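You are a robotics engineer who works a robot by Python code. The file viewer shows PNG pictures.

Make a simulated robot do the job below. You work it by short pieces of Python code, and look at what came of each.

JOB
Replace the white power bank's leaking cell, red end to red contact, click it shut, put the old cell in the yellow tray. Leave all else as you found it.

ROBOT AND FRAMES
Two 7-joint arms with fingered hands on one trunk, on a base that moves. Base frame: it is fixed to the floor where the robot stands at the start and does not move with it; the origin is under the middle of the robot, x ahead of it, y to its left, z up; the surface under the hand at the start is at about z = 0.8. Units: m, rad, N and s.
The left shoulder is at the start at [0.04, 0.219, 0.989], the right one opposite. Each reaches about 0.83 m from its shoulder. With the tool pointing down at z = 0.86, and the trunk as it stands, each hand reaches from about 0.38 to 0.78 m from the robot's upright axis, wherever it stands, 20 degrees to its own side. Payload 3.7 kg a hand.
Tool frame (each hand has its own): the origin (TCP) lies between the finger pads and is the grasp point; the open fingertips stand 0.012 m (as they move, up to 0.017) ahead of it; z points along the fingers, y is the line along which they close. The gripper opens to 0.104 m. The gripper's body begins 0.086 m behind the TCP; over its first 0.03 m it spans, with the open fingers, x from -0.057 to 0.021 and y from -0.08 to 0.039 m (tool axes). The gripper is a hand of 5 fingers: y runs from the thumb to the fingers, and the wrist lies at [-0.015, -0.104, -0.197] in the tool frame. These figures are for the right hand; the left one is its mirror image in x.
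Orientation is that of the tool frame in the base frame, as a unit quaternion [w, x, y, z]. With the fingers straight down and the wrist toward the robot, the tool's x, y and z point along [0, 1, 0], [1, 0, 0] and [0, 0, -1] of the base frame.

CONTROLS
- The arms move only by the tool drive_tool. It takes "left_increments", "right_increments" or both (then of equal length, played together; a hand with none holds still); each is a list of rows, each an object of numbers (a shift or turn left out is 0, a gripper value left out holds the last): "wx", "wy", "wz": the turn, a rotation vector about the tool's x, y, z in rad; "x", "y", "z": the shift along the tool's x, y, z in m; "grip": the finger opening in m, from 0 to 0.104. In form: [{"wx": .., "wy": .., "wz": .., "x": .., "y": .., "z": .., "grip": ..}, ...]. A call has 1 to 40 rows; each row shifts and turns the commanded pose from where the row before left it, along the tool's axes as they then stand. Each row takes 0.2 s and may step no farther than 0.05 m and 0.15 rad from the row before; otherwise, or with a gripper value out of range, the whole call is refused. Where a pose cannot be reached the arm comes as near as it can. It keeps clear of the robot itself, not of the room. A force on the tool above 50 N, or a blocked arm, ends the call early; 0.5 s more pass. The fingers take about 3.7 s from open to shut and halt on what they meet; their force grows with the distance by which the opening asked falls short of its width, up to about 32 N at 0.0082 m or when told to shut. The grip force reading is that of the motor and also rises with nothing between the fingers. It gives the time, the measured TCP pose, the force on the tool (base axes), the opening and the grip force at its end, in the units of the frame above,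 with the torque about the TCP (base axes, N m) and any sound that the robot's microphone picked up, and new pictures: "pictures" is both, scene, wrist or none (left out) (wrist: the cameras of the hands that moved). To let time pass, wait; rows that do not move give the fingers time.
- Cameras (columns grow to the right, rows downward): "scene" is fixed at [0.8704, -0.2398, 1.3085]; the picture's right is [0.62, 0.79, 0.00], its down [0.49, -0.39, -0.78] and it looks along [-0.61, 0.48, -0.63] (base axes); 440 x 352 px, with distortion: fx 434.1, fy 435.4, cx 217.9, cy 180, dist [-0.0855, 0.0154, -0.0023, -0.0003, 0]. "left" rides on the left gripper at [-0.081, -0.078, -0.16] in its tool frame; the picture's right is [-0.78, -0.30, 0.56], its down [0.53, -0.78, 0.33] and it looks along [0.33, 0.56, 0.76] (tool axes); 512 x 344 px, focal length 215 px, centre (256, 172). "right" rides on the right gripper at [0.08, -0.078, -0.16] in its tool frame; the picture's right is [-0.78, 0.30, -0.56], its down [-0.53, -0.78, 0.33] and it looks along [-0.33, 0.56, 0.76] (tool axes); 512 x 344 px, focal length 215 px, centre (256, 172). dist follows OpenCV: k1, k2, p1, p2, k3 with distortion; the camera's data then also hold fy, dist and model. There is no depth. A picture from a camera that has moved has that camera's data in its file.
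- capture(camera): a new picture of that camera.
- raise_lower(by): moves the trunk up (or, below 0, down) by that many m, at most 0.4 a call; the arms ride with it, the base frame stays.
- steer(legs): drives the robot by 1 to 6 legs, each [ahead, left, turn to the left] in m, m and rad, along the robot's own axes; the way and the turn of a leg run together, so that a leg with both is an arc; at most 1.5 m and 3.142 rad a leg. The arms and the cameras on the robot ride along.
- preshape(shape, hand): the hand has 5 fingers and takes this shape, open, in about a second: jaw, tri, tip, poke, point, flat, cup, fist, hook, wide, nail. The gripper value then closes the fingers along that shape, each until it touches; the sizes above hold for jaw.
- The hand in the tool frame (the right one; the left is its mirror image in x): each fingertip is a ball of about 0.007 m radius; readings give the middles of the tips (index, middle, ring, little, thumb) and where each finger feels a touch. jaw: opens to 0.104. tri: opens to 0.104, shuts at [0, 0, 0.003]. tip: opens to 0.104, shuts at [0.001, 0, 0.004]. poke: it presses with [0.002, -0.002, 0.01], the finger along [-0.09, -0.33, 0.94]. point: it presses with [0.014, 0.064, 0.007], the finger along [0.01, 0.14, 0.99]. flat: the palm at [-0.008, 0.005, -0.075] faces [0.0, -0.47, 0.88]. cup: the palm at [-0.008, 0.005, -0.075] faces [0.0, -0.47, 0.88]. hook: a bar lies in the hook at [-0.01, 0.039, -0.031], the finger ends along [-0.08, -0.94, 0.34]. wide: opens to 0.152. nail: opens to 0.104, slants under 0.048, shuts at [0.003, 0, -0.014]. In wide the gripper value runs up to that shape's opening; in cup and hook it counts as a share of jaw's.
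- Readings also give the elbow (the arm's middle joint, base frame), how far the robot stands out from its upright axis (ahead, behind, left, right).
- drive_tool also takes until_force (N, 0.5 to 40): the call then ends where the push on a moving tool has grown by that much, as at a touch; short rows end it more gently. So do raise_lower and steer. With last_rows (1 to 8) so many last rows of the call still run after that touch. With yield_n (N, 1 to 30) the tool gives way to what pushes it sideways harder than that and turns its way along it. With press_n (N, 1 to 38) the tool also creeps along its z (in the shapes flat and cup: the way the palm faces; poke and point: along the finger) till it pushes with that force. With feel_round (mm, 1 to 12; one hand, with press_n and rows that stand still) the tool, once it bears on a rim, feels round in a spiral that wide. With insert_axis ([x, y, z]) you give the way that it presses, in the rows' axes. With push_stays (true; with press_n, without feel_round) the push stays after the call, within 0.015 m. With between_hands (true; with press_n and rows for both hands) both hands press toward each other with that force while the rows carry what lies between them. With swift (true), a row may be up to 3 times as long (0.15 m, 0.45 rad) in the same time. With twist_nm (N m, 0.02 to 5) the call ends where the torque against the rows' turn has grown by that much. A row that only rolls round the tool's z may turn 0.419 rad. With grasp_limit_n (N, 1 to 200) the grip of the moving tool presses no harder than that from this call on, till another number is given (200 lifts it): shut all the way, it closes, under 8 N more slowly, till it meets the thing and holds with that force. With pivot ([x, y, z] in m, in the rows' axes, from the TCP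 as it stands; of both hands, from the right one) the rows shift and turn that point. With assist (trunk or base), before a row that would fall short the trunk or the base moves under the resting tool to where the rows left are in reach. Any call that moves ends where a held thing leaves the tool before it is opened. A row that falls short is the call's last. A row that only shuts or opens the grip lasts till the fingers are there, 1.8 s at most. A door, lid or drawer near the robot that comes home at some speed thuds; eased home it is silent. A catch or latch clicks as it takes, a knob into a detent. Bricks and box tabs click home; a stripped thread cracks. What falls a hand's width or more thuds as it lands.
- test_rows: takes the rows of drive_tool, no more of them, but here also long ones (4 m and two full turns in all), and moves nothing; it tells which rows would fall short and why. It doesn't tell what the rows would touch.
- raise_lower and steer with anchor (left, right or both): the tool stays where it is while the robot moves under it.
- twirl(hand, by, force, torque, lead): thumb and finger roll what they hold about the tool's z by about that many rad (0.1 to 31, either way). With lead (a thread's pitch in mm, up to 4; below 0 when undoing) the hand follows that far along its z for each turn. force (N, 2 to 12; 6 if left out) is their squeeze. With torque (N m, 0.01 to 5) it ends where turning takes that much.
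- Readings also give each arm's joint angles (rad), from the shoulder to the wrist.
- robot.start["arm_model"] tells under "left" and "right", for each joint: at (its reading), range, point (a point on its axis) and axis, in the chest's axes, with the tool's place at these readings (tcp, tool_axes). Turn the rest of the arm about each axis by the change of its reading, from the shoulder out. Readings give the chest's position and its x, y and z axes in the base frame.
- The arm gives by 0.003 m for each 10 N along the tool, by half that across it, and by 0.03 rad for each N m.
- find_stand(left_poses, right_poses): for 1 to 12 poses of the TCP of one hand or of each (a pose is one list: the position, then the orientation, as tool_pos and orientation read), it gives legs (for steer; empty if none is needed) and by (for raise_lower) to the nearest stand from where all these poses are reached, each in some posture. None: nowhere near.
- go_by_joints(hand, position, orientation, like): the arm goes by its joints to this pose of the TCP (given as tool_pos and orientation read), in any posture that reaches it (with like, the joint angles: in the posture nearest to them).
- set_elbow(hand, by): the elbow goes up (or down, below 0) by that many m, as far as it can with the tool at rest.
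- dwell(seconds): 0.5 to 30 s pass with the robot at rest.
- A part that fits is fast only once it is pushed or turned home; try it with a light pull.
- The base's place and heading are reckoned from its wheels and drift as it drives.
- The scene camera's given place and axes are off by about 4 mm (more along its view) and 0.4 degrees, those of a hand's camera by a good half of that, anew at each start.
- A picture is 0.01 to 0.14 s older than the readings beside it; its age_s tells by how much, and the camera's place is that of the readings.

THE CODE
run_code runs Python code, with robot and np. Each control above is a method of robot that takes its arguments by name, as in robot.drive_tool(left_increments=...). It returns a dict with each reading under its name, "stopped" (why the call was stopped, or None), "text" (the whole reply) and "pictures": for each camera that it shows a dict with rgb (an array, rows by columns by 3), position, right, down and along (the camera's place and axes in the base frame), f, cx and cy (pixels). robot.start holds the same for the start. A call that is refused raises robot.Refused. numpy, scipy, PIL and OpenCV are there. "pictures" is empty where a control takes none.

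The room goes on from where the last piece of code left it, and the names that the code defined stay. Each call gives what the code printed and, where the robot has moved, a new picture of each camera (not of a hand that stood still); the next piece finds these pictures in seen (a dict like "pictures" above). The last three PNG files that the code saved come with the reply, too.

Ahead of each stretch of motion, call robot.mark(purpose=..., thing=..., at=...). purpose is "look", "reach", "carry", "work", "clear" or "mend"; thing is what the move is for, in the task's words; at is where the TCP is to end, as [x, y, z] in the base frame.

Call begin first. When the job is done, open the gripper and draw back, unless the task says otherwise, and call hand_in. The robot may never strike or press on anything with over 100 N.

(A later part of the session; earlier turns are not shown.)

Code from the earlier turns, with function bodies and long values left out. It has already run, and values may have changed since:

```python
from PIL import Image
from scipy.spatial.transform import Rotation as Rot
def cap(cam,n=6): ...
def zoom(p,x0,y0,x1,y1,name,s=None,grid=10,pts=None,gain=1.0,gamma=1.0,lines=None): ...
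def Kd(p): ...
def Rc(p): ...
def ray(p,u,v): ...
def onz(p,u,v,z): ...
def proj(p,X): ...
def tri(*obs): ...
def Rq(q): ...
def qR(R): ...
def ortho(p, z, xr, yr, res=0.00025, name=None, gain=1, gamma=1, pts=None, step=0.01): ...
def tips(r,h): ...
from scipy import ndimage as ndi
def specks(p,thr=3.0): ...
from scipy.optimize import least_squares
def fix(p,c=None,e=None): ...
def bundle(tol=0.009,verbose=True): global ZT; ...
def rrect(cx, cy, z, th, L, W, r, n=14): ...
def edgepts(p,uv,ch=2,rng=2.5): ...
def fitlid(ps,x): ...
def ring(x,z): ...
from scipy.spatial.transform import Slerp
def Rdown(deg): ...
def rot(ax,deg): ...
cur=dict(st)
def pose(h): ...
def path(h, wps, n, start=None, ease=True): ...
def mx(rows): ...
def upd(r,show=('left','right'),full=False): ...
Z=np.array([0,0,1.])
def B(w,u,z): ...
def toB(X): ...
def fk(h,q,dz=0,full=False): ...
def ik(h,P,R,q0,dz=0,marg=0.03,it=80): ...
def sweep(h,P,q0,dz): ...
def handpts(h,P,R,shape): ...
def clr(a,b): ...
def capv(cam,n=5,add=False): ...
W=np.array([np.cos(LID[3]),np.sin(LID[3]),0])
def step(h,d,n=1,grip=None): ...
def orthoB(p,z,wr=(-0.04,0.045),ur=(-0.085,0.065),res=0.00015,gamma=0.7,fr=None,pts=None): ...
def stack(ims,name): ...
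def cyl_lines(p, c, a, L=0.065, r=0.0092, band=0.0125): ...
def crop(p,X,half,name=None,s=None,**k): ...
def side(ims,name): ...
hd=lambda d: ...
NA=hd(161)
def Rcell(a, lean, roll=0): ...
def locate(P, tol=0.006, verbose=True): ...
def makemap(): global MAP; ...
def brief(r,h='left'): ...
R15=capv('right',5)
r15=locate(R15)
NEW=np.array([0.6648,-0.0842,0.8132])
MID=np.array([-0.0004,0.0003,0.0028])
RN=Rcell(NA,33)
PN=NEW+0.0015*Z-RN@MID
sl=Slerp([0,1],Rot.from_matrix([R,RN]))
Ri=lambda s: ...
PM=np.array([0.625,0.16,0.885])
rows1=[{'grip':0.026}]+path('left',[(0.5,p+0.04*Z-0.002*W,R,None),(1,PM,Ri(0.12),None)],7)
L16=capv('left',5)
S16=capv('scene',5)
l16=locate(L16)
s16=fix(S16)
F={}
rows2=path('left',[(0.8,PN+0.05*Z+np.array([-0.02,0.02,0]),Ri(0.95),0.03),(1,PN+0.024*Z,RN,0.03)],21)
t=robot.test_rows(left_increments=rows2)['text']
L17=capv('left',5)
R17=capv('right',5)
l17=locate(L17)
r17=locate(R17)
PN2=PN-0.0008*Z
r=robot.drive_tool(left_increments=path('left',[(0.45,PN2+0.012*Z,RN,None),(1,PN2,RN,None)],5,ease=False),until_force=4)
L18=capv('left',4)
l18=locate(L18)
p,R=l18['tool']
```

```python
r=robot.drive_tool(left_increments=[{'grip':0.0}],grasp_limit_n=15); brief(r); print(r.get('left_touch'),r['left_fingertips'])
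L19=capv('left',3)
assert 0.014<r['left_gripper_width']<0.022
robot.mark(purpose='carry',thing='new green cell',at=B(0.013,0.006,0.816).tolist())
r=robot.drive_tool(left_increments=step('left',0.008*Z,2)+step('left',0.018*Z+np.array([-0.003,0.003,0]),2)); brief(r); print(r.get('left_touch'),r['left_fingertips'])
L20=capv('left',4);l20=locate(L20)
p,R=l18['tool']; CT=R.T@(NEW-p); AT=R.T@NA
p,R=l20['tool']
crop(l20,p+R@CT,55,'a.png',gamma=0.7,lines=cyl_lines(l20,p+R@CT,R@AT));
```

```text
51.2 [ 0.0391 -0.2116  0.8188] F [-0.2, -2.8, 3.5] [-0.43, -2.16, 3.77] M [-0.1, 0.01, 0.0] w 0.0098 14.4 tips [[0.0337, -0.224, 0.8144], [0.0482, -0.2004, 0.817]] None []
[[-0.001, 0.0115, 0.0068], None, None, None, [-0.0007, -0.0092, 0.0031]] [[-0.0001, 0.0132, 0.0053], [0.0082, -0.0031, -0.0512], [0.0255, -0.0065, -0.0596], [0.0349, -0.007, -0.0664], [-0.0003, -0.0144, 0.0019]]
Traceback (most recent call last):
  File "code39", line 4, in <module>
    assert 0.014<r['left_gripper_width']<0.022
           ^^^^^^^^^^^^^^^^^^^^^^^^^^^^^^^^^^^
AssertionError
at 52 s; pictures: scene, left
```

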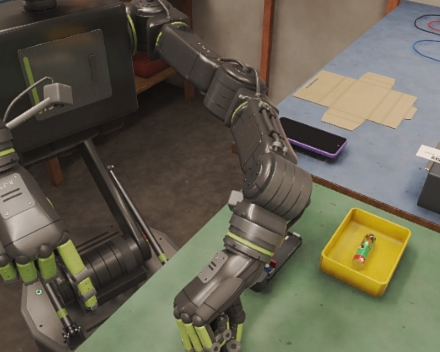

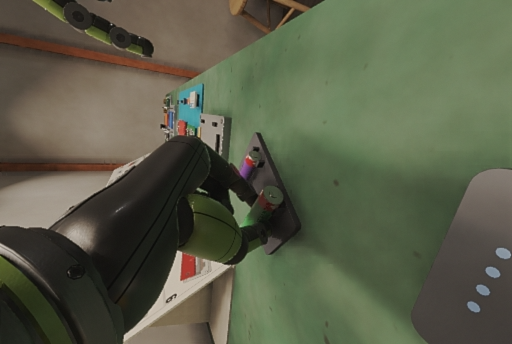

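```python
l19=locate(L19)
robot.mark(purpose='carry',thing='new green cell',at=B(0.013,0.006,0.816).tolist())
r=robot.drive_tool(left_increments=step('left',0.009*Z,2)+step('left',0.018*Z+np.array([-0.003,0.003,0]),2)); brief(r); print(r.get('left_touch'),r['left_fingertips'])
L20=capv('left',4);l20=locate(L20)
p,R=l19['tool']; CT=R.T@(NEW-p); AT=R.T@NA; print(CT,AT)
p,R=l20['tool']
crop(l20,p+R@CT,55,'a.png',gamma=0.7,lines=cyl_lines(l20,p+R@CT,R@AT));
```

```text
left n 11 res 0.10317422699617623 true-read TCP (bank axes) [-0.0011 -0.0004  0.0019] rot [ 0.0022  0.0028 -0.0001]
53.3 [ 0.0381 -0.2063  0.8434] F [-0.3, -0.2, -0.4] None M [-0.01, 0.0, -0.01] w 0.0112 7.2 tips [[0.0327, -0.2186, 0.8389], [0.0474, -0.1958, 0.8409]] None []
[[-0.0004, 0.0082, 0.0047], None, None, None, [0.0005, -0.0099, 0.0026]] [[-0.0001, 0.0132, 0.0053], [0.0079, -0.0023, -0.0598], [0.0241, -0.0042, -0.0663], [0.0369, -0.0057, -0.0714], [-0.0002, -0.0139, 0.0029]]
left n 12 res 0.12125279232548619 true-read TCP (bank axes) [-0.0003 -0.0007  0.0011] rot [0.0052 0.0033 0.0007]
[-0.0025 -0.0008  0.0073] [-0.8388  0.0015 -0.5444]
at 53 s; pictures: scene, left, a.png
```

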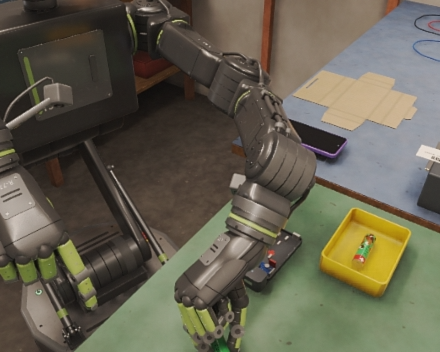

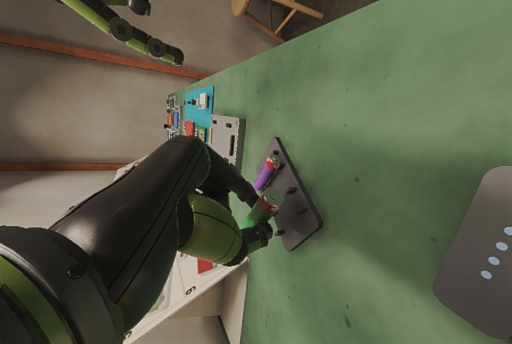

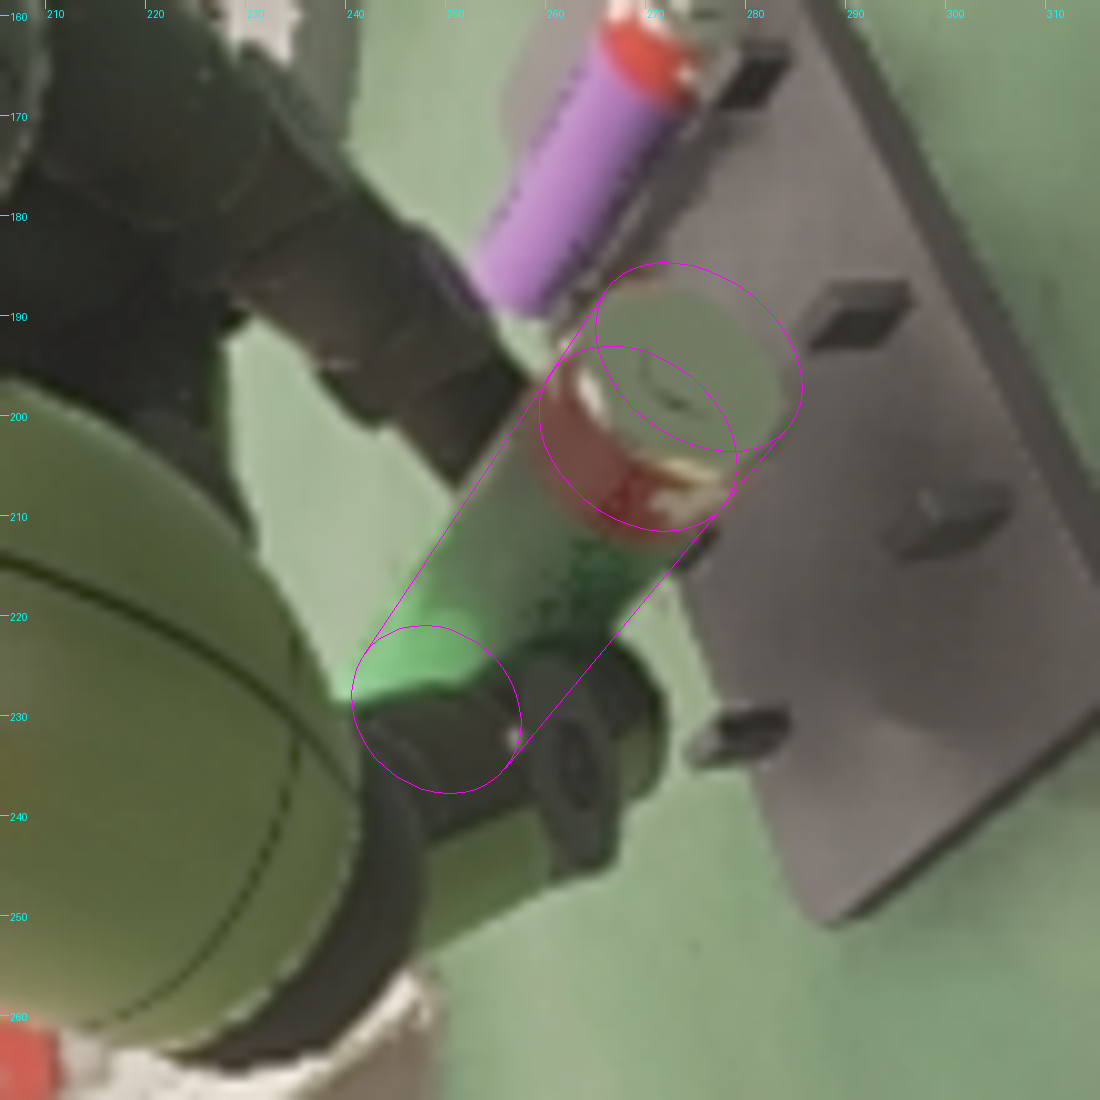

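```python
d=F['minF']-F['redF']; TH2=np.degrees(np.arctan2(d[1],d[0]))-90; W2=hd(TH2);U2=hd(TH2+90)
SC=(F['minF']+F['redF'])/2; SC[2]=0; print(TH2,SC,np.linalg.norm(d))
def B2(w,u,z): return SC+w*W2+u*U2+z*Z
def toB2(X): X=np.array(X)-SC; return np.array([X@W2,X@U2,X@Z]).T
stack([orthoB(p,0.8138,wr=(-0.055,0.02),ur=(-0.095,0.05),res=0.00012,fr=B2) for p in(l16,s16)],'a.png')
G2=B2(-0.036,0,0.8115)
side([crop(p,B2(-0.02,0,0.81),h,s=s,gamma=0.7,lines=cyl_lines(p,G2,-U2)) for p,h,s in((s16,36,10),(l16,70,6))],'b.png')
Image.open('a.png').save('a.png');Image.open('b.png').save('b.png')
```

```text
13.54736164720498 [0.5764 0.1165 0.    ] 0.0697141235278315
at 53 s; pictures: a.png, b.png
```

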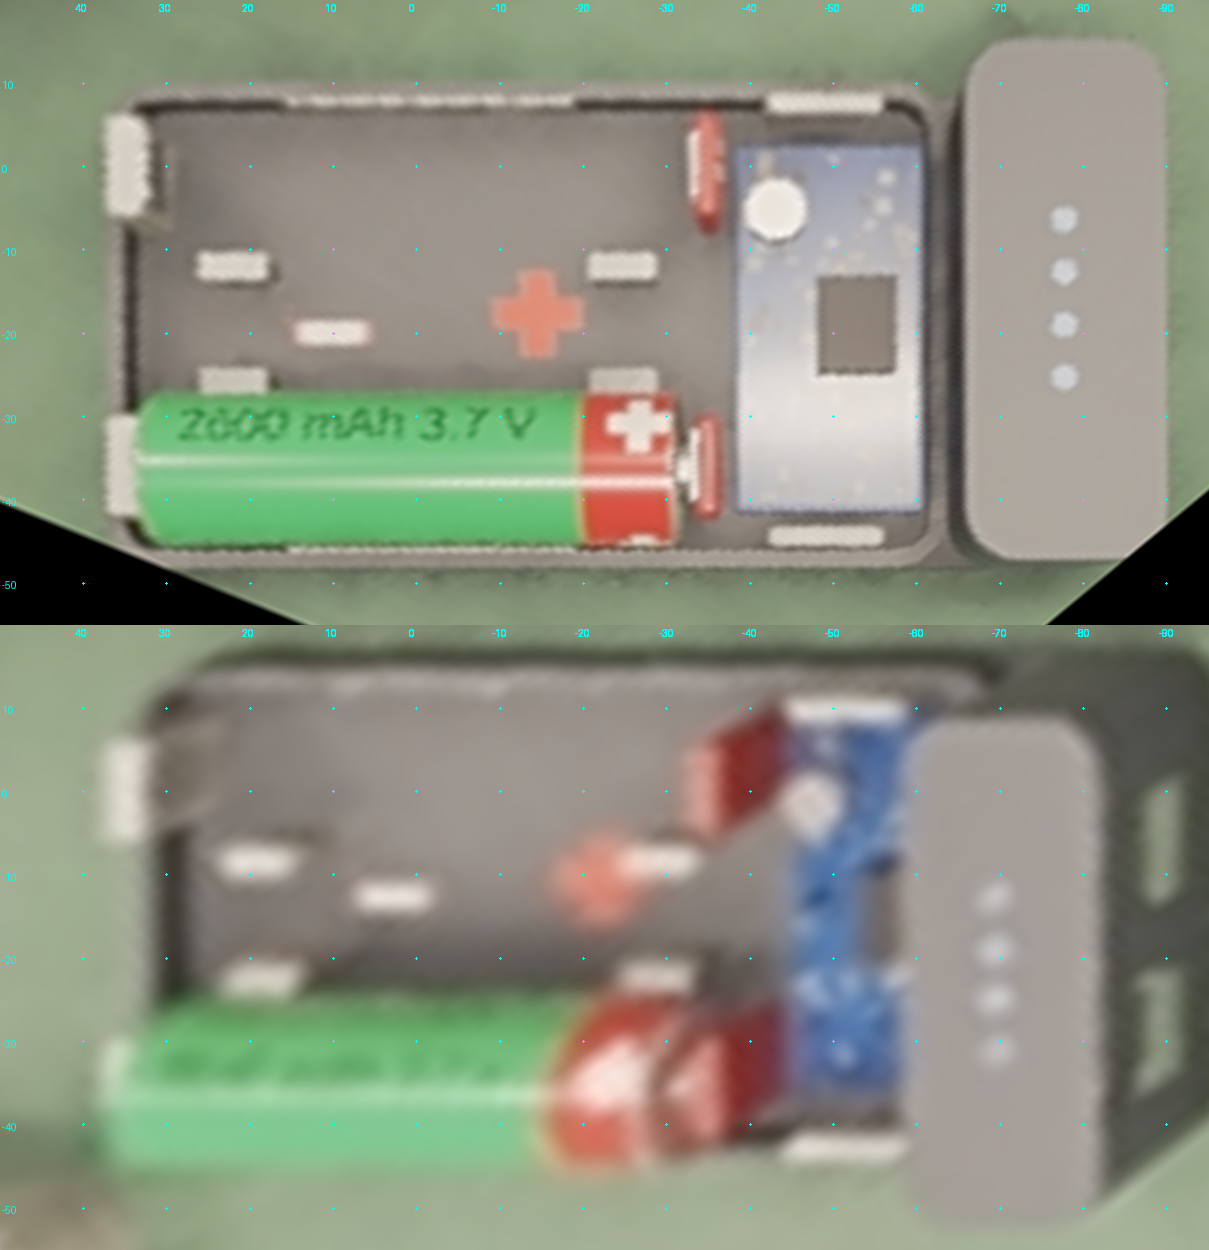

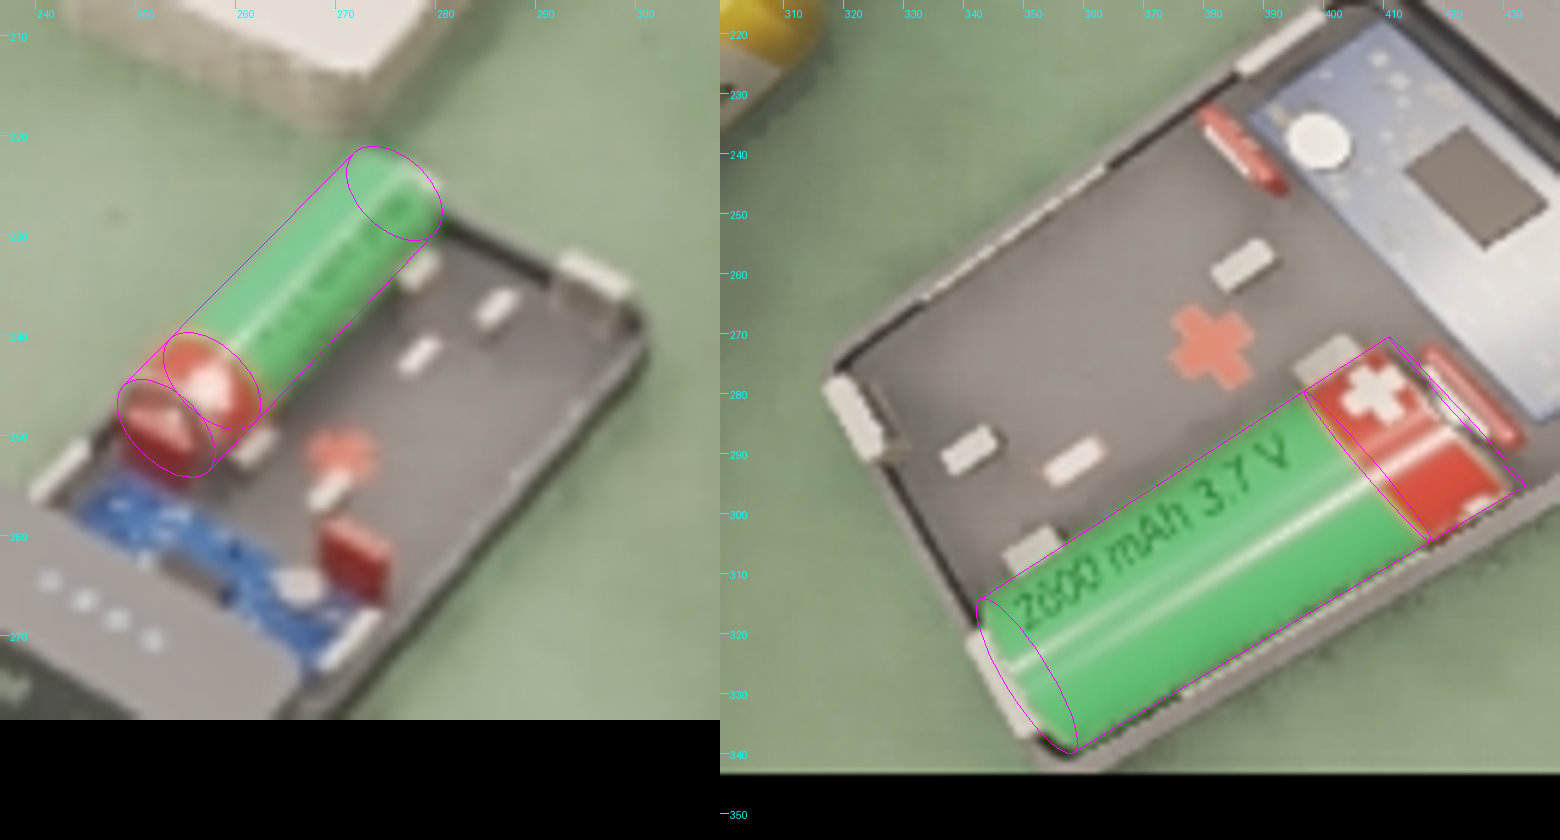

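```python
CT=np.array([-0.0012,-0.001,0.0048])
RI=Rcell(-U2,33); PI=B2(0,0,0.8115)-RI@CT
p,R=pose('left'); sl=Slerp([0,1],Rot.from_matrix([R,RI])); Ri=lambda s:sl(s).as_matrix()
rows=path('left',[(0.3,np.array([0.63,-0.015,0.868]),Ri(0.32),0.0),(0.8,PI+0.042*Z-0.012*U2,Ri(0.9),0.0),(1,PI+0.0175*Z,RI,0.0)],23)
t=robot.test_rows(left_increments=rows+path('left',[(1,PI,RI,None)],2,start=(PI+0.0175*Z,RI)))['text'];print(mx(rows),t)
assert 'every row' in t
robot.mark(purpose='carry',thing='new green cell, red end to the red contact',at=PI.tolist())
r=robot.drive_tool(left_increments=rows,grasp_limit_n=15); brief(r); print(r.get('left_touch'),r['left_fingertips'],toB2(pose('left')[0])-toB2(PI))
L21=capv('left',5);S21=capv('scene',5);R21=capv('right',4);l21=locate(L21);s21=fix(S21)
p,R=l21['tool']; c=p+R@CT;a=R@AT; print(toB2(c),a@W2,a@Z)
crop(l21,c,60,'a.png',gamma=0.7,lines=cyl_lines(l21,c,a)+cyl_lines(l21,G2,-U2));crop(s21,c,40,'b.png',gamma=0.7,lines=cyl_lines(s21,c,a)+cyl_lines(s21,G2,-U2));
```

```text
(np.float64(0.0174), np.float64(0.139)) every row is in reach
left fingertips at the last pose, as now bent (base frame): [[0.59, 0.121, 0.812], [0.582, 0.09, 0.87], [0.577, 0.1, 0.885], [0.574, 0.107, 0.896], [0.563, 0.114, 0.813]]
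58.3 [0.0134 0.0038 0.8341] F [-0.4, -0.5, 0.1] None M [0.0, 0.01, -0.02] w 0.0095 6.9 tips [[0.0264, 0.0048, 0.8302], [-0.0016, 0.0055, 0.8318]] None []
[[-0.0013, 0.008, 0.0046], None, None, None, [-0.0014, -0.01, 0.0032]] [[-0.0007, 0.0129, 0.0043], [0.0079, -0.0023, -0.0598], [0.0257, -0.004, -0.0646], [0.0369, -0.0057, -0.0714], [-0.0004, -0.0151, 0.0024]] [-0.0009  0.0002  0.0179]
left n 16 res 0.0997717897529079 true-read TCP (bank axes) [0.0004 0.0001 0.    ] rot [-0.0007  0.0028 -0.001 ]
[-0.0005  0.0003  0.8295] 0.0027764899884938107 -0.0016839939889935133
at 58 s; pictures: scene, left, a.png, b.png
```

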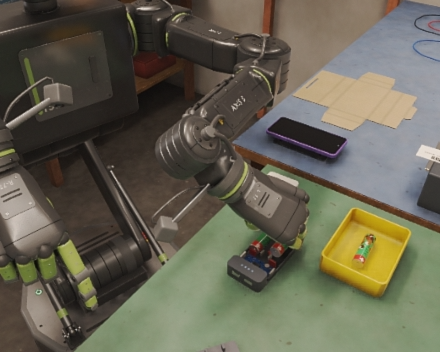

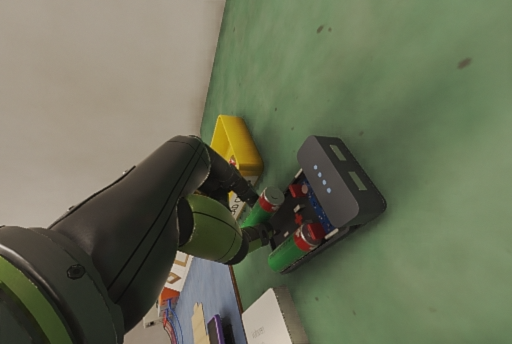

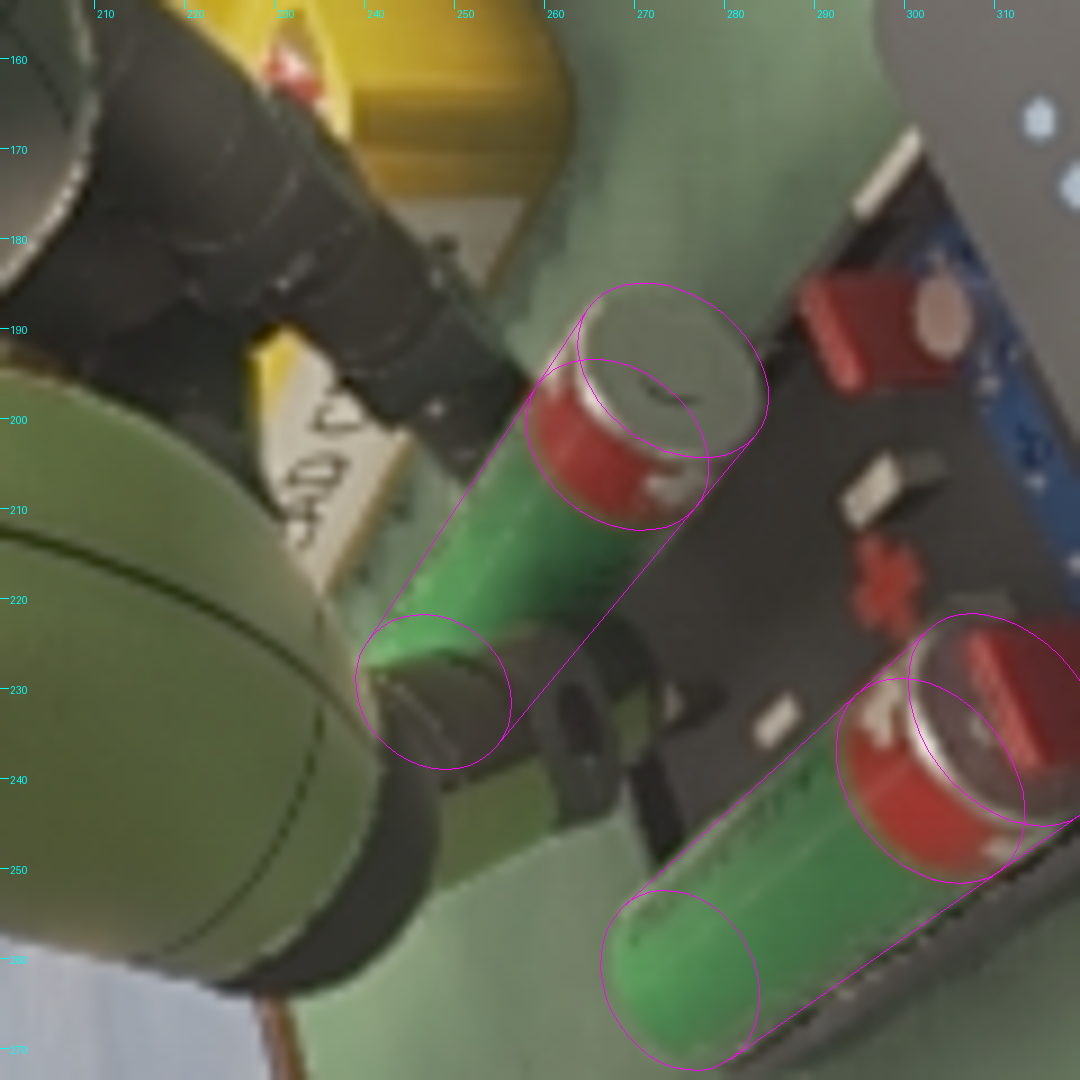

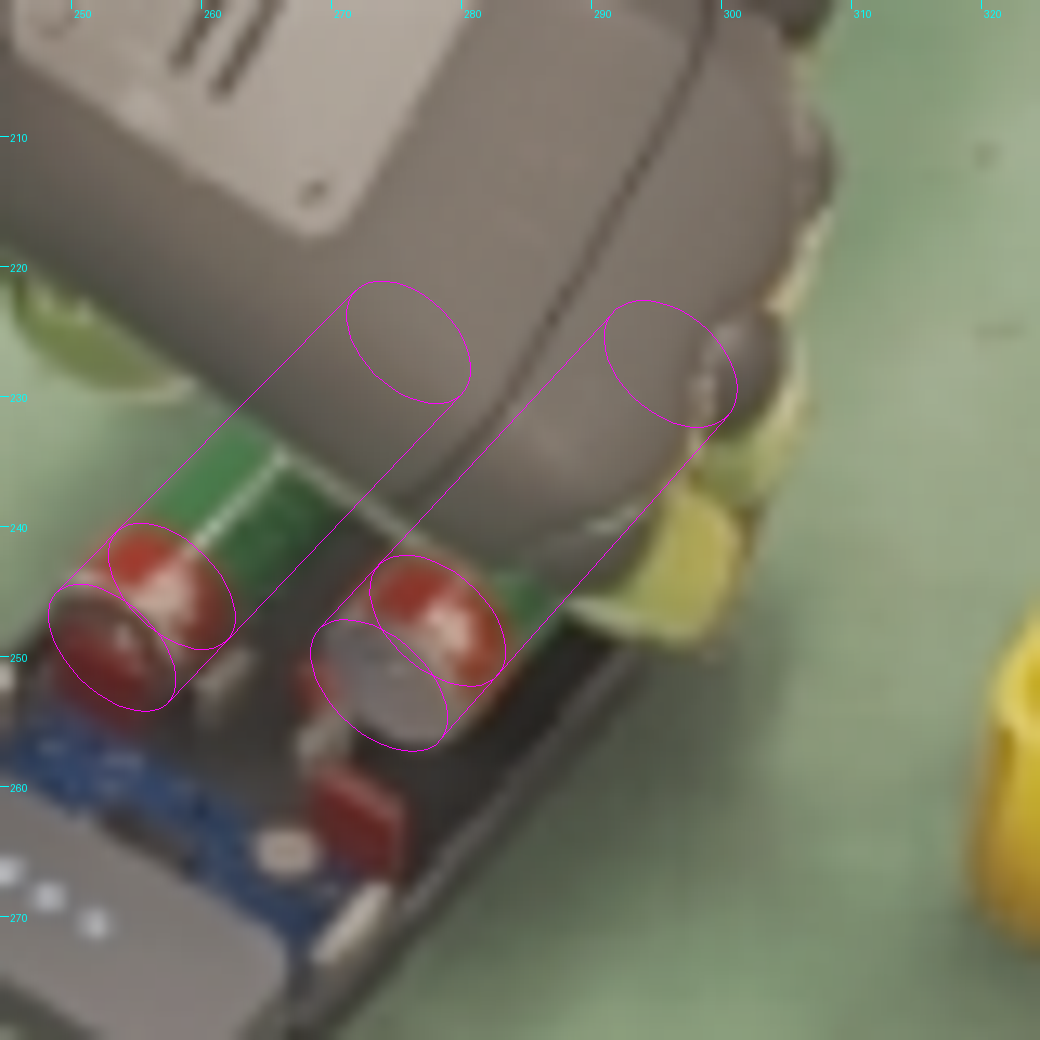

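```python
def samp(p,X,fn):
    uv=proj(p,X); a=fn(p['f32']); return ndi.map_coordinates(a,[uv[:,1],uv[:,0]],order=1)
rg=lambda a:(a[...,0]-a[...,1])/(a[...,0]+a[...,1]+10)
def bandpts(p,c,a,r=0.0091):
    v=p['position']-c; v-=(v@a)*a; v/=np.linalg.norm(v); n=np.cross(a,v); out=[]
    for t in np.radians(np.arange(-60,61,10)):
        o=r*(np.cos(t)*v+np.sin(t)*n); ss=np.linspace(0.0145,0.0255,56)
        X=c+o+ss[:,None]*a; g=samp(p,X,rg); lo,hi=g[:12].mean(),g[-25:].max()
        if hi-lo<0.2: continue
        k=np.argmax(g>(lo+hi)/2); out.append((t,ss[k],proj(p,X[k])[0],o))
    return out
for nm,p in(('L',l21),('S',s21)):
    for n2,cc,aa in(('good',G2,-U2),('new',c,a)):
        b=bandpts(p,cc,aa); print(nm,n2,[(int(round(np.degrees(t))),round(s*1000,1)) for t,s,_,_ in b],np.median([x[1] for x in b]))
    v=p['position']-c; print(toB2(p['position'])-toB2(c))
r21=fix(R21,e=R15['e']); zoom(r21,0,0,110,80,'a.png',gamma=0.6,lines=cyl_lines(r21,c,a)+cyl_lines(r21,G2,-U2))
crop(l21,c+0.015*a,28,'b.png',gamma=0.55,lines=cyl_lines(l21,c-0.0005*a,a,L=0.0635,band=0.0115,r=0.009));
```

```text
L good [(-60, np.float64(19.3)), (-50, np.float64(19.9)), (-40, np.float64(20.7)), (-30, np.float64(20.9)), (-20, np.float64(20.9)), (-10, np.float64(20.9)), (0, np.float64(20.9)), (10, np.float64(20.9)), (20, np.float64(20.9)), (30, np.float64(20.7)), (40, np.float64(20.7)), (50, np.float64(20.5)), (60, np.float64(19.9))] 0.0207
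L new [(-60, np.float64(19.9)), (-50, np.float64(20.3)), (-40, np.float64(20.5)), (-30, np.float64(20.5)), (-20, np.float64(20.5)), (-10, np.float64(20.5)), (0, np.float64(20.5)), (10, np.float64(20.5)), (20, np.float64(20.3)), (30, np.float64(20.1)), (40, np.float64(20.1)), (50, np.float64(19.7)), (60, np.float64(19.1))] 0.0203
[-0.0758 -0.1574  0.0908]
S good [(-60, np.float64(19.5)), (-50, np.float64(19.5)), (-40, np.float64(19.7)), (-30, np.float64(19.7)), (-20, np.float64(19.5)), (-10, np.float64(19.5)), (0, np.float64(19.9)), (10, np.float64(20.3)), (20, np.float64(20.1)), (30, np.float64(20.3)), (40, np.float64(20.3)), (50, np.float64(20.1)), (60, np.float64(19.5))] 0.0197
S new [(-60, np.float64(18.7)), (-50, np.float64(18.7)), (-40, np.float64(18.9)), (-30, np.float64(19.1)), (-20, np.float64(19.1)), (-10, np.float64(19.3)), (0, np.float64(19.3)), (10, np.float64(19.9)), (20, np.float64(20.5)), (30, np.float64(20.7)), (40, np.float64(20.7)), (50, np.float64(20.5)), (60, np.float64(19.9))] 0.019299999999999998
[ 0.2024 -0.4203  0.4842]
at 58 s; pictures: a.png, b.png
```

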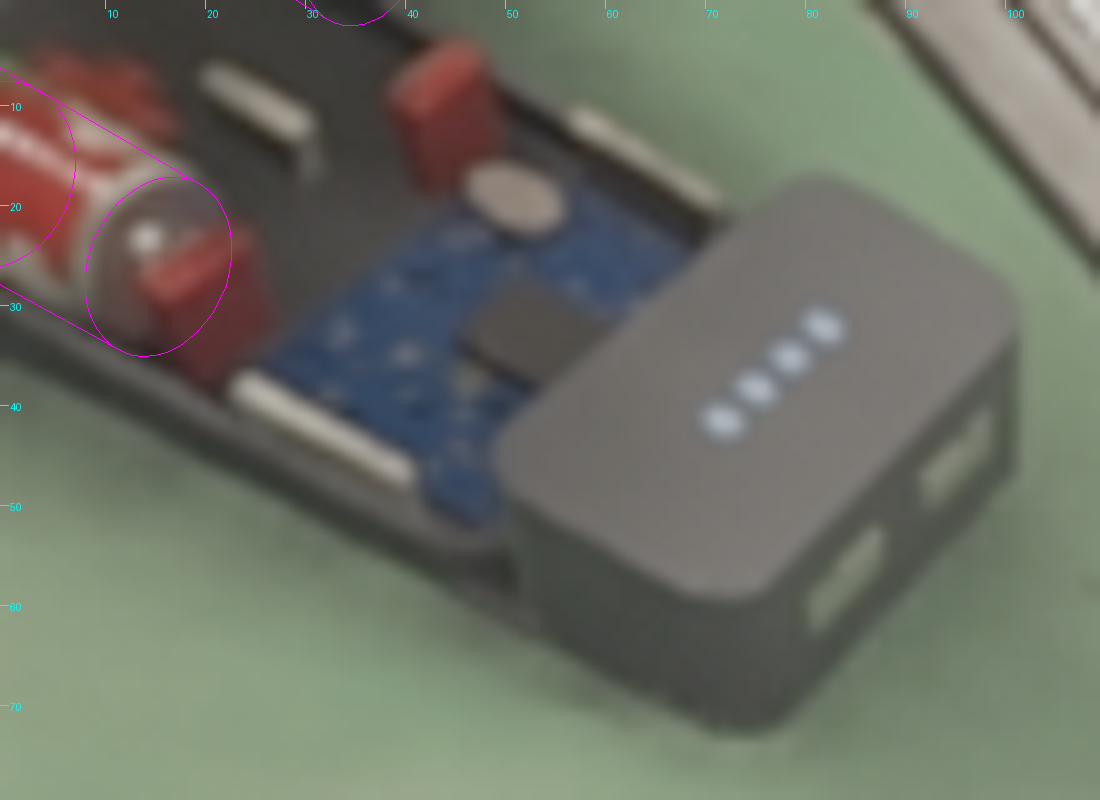

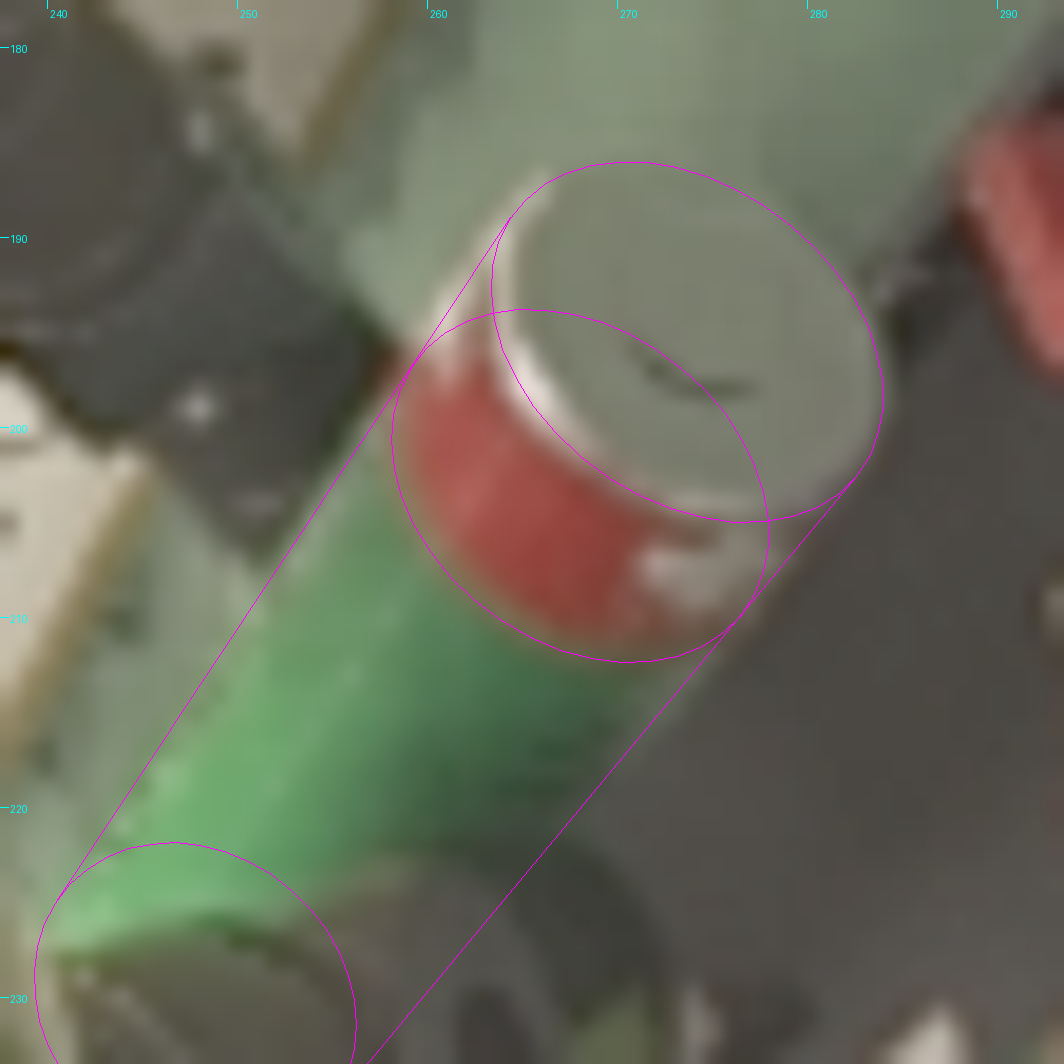

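```python
def cellnow(n=3,show=True):
    global Lc,lc,Sc,sc
    Lc=capv('left',n);lc=locate(Lc);Sc=capv('scene',n);sc=fix(Sc)
    p,R=lc['tool']; c=p+R@CT;a=R@AT; print('cell',toB2(c),round(a@W2,3),round(a@Z,3))
    for nm,q in(('L',lc),('S',sc)):
        print(nm,[round(1000*float(np.median([x[1] for x in bandpts(q,cc,aa)] or [0])),1) for cc,aa in((G2,-U2),(c,a),(B2(0,0,0.8115),-U2))])
    crop(lc,c-0.012*W2-0.01*U2,55,'a.png',gamma=0.6,lines=cyl_lines(lc,B2(0,0,0.8115),-U2)+cyl_lines(lc,G2,-U2));crop(sc,c-0.015*W2-0.015*U2,35,'b.png',gamma=0.6,s=12,lines=cyl_lines(sc,B2(0,0,0.8115),-U2)+cyl_lines(sc,G2,-U2));
rows=step('left',-0.004*Z-0.0005*U2+0.0005*W2,2)+step('left',-0.0125*Z,6)
r=robot.drive_tool(left_increments=rows,until_force=2); brief(r); print(r.get('left_touch'))
cellnow()
```

```text
60.4 [0.0162 0.0027 0.8219] F [0.0, 0.0, -1.0] None M [-0.02, 0.01, -0.01] w 0.0099 6.6 tips [[0.0291, 0.0038, 0.818], [0.0011, 0.0045, 0.8196]] stopped in row 8 (left hand): the force on the tool changed by as much as was asked; the commanded pose now lies on the row's line, as far along as the tool got []
[[-0.0005, 0.0077, 0.0054], None, None, None, [-0.0018, -0.0099, 0.0032]]
left n 17 res 0.10729211070013672 true-read TCP (bank axes) [ 0.0011 -0.0008  0.0017] rot [-0.0016  0.0011  0.    ]
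cell [ 0.0031 -0.0014  0.8189] 0.004 -0.0
L [20.9, 18.8, 17.1]
S [20.1, 20.7, 17.5]
at 60 s; pictures: scene, left, a.png, b.png
```

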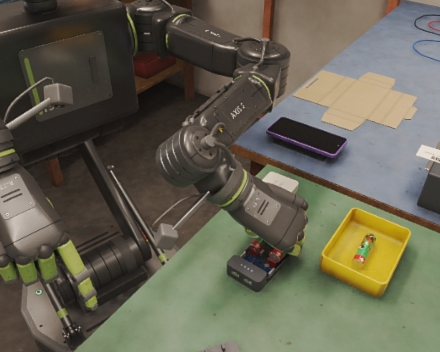

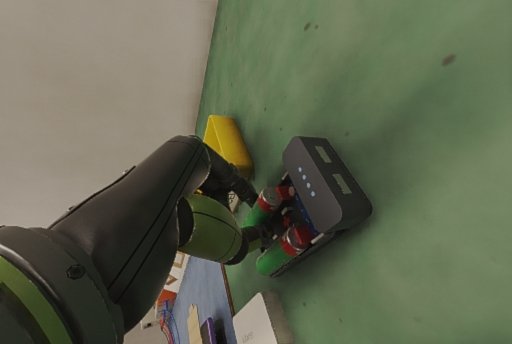

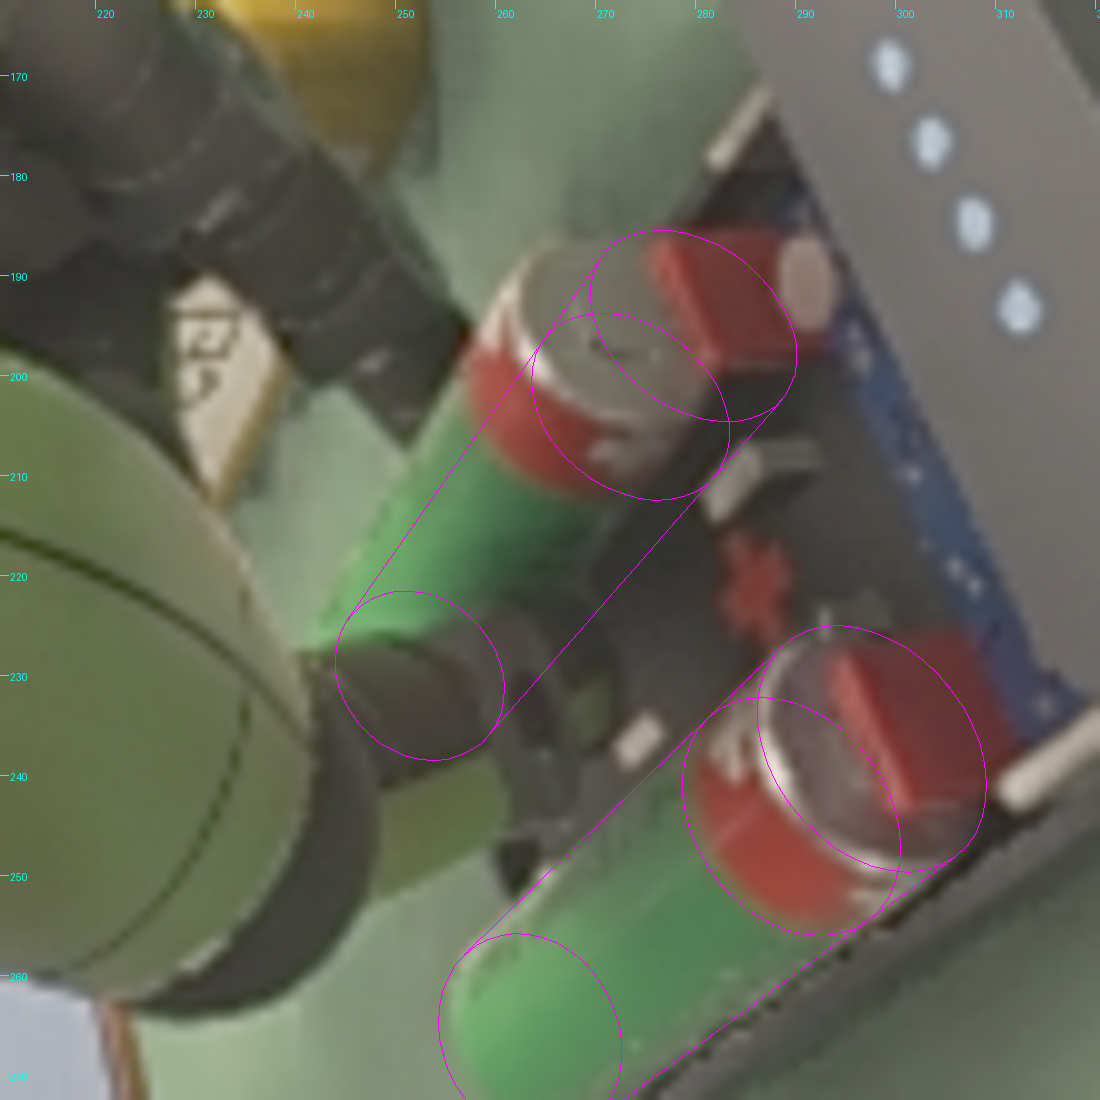

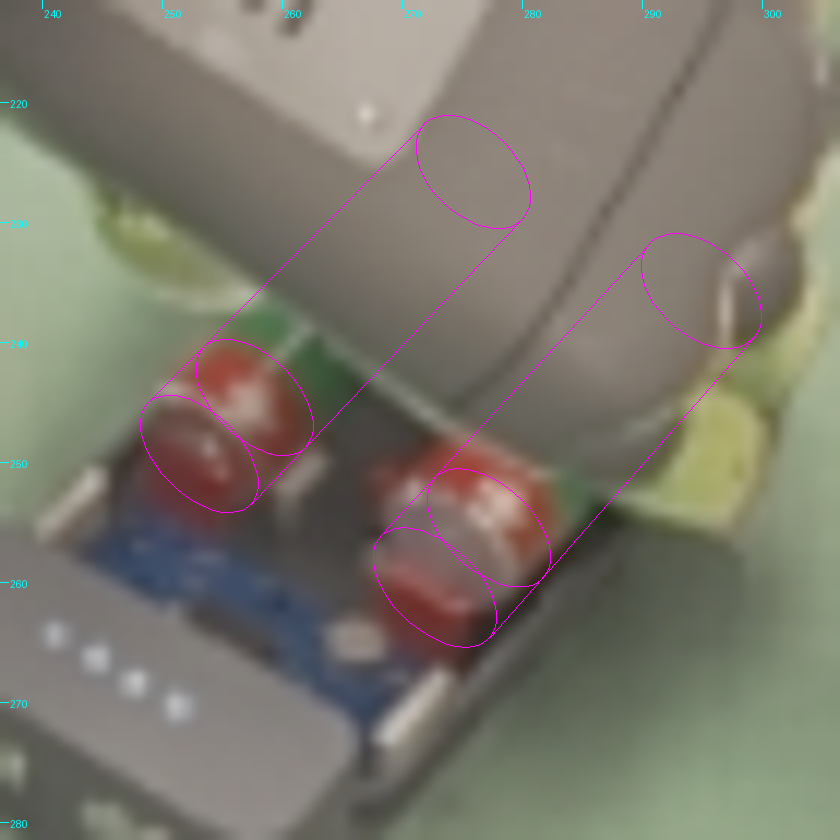

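```python
robot.mark(purpose='work',thing='new green cell, pressed into its slot',at=PI.tolist())
rows=step('left',-0.0005*Z+0.0007*U2-0.0028*W2,2)+step('left',-0.0075*Z,5)
r=robot.drive_tool(left_increments=rows,until_force=3); brief(r); print(r.get('left_touch'))
cellnow()
```

```text
62.0 [0.0113 0.004  0.8191] F [0.0, 0.2, -0.1] None M [-0.01, 0.0, -0.03] w 0.0096 8.1 tips [[0.0243, 0.0064, 0.8152], [-0.0039, 0.0068, 0.816]] stopped in row 5 (left hand): the force on the tool changed by as much as was asked; the commanded pose now lies on the row's line, as far along as the tool got []
[[-0.0003, 0.0094, 0.0057], None, None, None, [-0.0002, -0.009, 0.003]]
left n 16 res 0.06931820755304303 true-read TCP (bank axes) [ 0.0001 -0.0016  0.0016] rot [0.0002 0.0002 0.0004]
cell [-0.0028 -0.0013  0.816 ] 0.004 -0.002
L [19.1, 17.7, 0.0]
S [20.7, 18.6, 18.3]
at 62 s; pictures: scene, left, a.png, b.png
```

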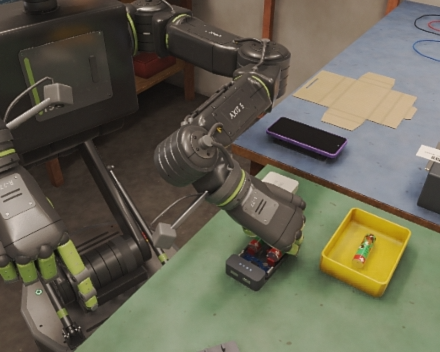

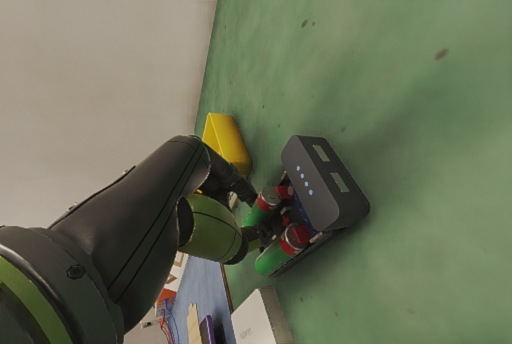

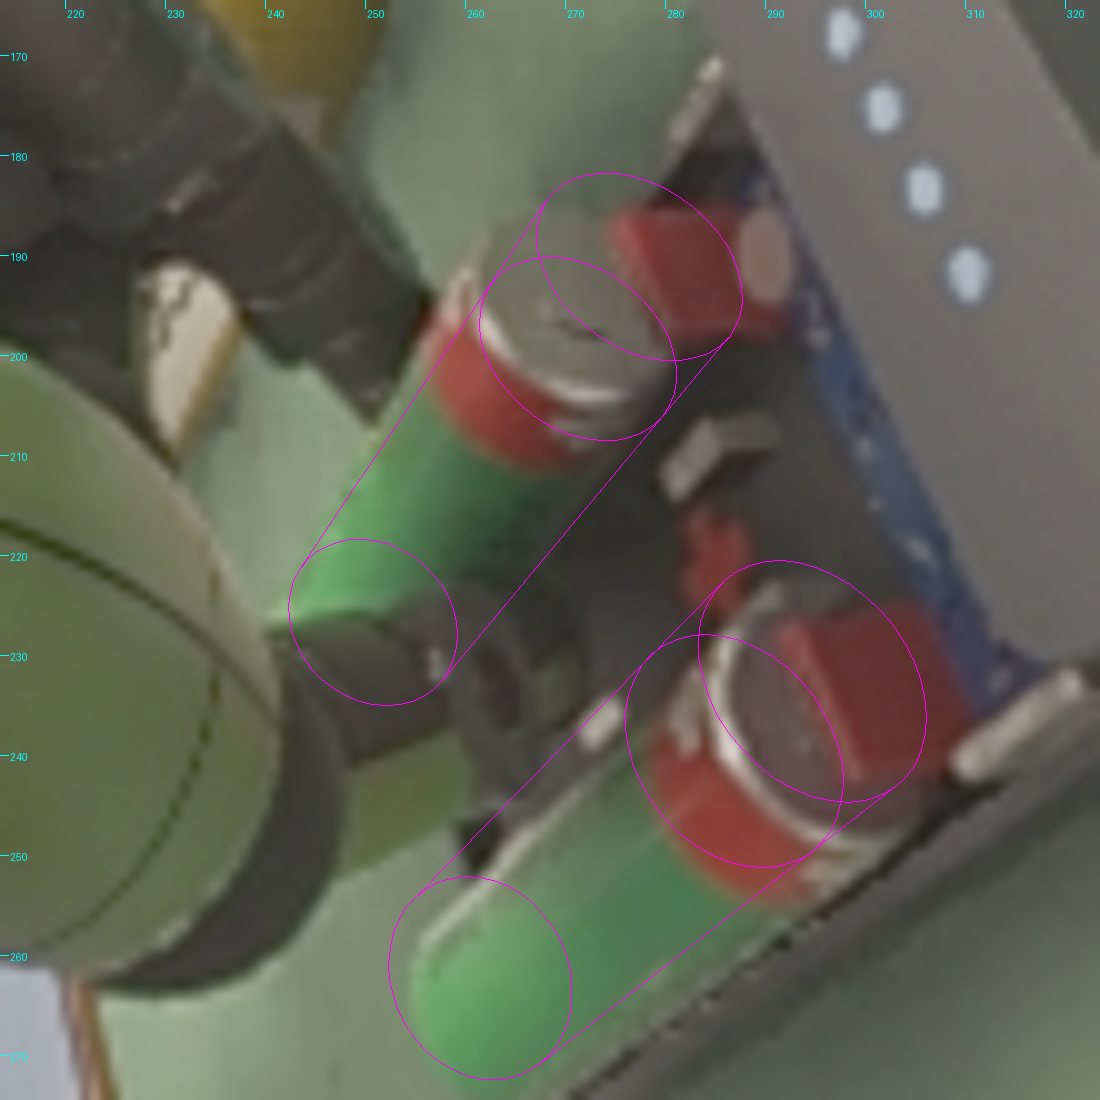

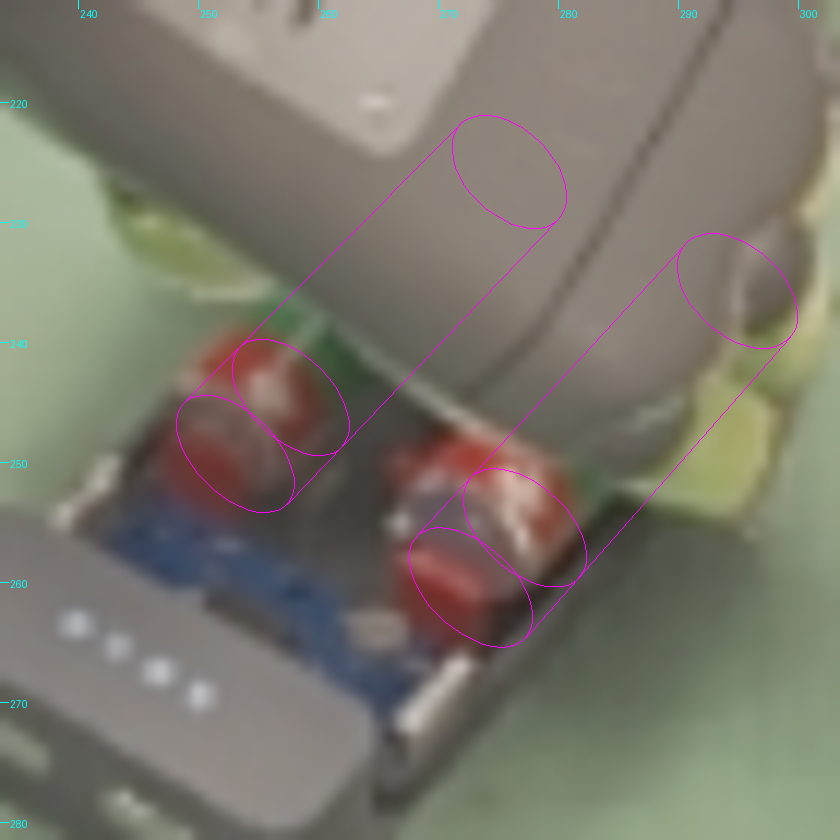

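```python
def fitband(ps,c,a):
    c=np.array(c,float)
    for it in range(4):
        obs=[(p,bandpts(p,c,a)) for p in ps]
        def f(d):
            r=[]
            for p,b in obs:
                e1=np.cross(a,Z);e1/=np.linalg.norm(e1);e2=np.cross(e1,a);t=np.linspace(0,2*np.pi,721)[:,None]
                cc=c+d+0.02*a; ring_=proj(p,cc+0.0091*(np.cos(t)*e1+np.sin(t)*e2)); m=proj(p,cc)[0]
                for tt,s,uv,o in b:
                    if abs(tt)>0.9: continue
                    k=np.argmin(np.linalg.norm(ring_[:-1]-uv,axis=1)); tg=ring_[k+1]-ring_[k]; n=np.array([tg[1],-tg[0]])/np.linalg.norm(tg); r.append((uv-ring_[k])@n)
            return np.array(r)
        c=c+least_squares(f,np.zeros(3),x_scale=0.001,diff_step=None,loss='soft_l1',f_scale=0.2).x
    return c
Lc=capv('left',10);lc=locate(Lc);Sc=capv('scene',10);sc=fix(Sc)
g=fitband([lc,sc],B2(-0.039,0,0.8115),-U2); n_=fitband([lc,sc],B2(-0.003,0,0.8175),-U2)
print(toB2(g),toB2(n_),toB2(n_)-toB2(g))
g0=fitband([l21,s21],G2,-U2); print('before',toB2(g0),toB2(fitband([l21,s21],B2(0,0,0.8295),-U2)))
zoom(lc,250,175,315,260,'a.png',gamma=0.55,grid=5); zoom(sc,235,230,290,275,'b.png',gamma=0.55,grid=5); zoom(l16,395,260,445,305,'c.png',grid=5)
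```

```text
left n 16 res 0.07436052252021445 true-read TCP (bank axes) [ 0.0001 -0.0016  0.0015] rot [-0.      0.0001  0.0002]
[-0.0389  0.0004  0.8107] [-0.0023  0.0006  0.817 ] [0.0366 0.0002 0.0064]
before [-0.0356  0.0006  0.8105] [0.0003 0.0015 0.8283]
at 62 s; pictures: a.png, b.png, c.png
```

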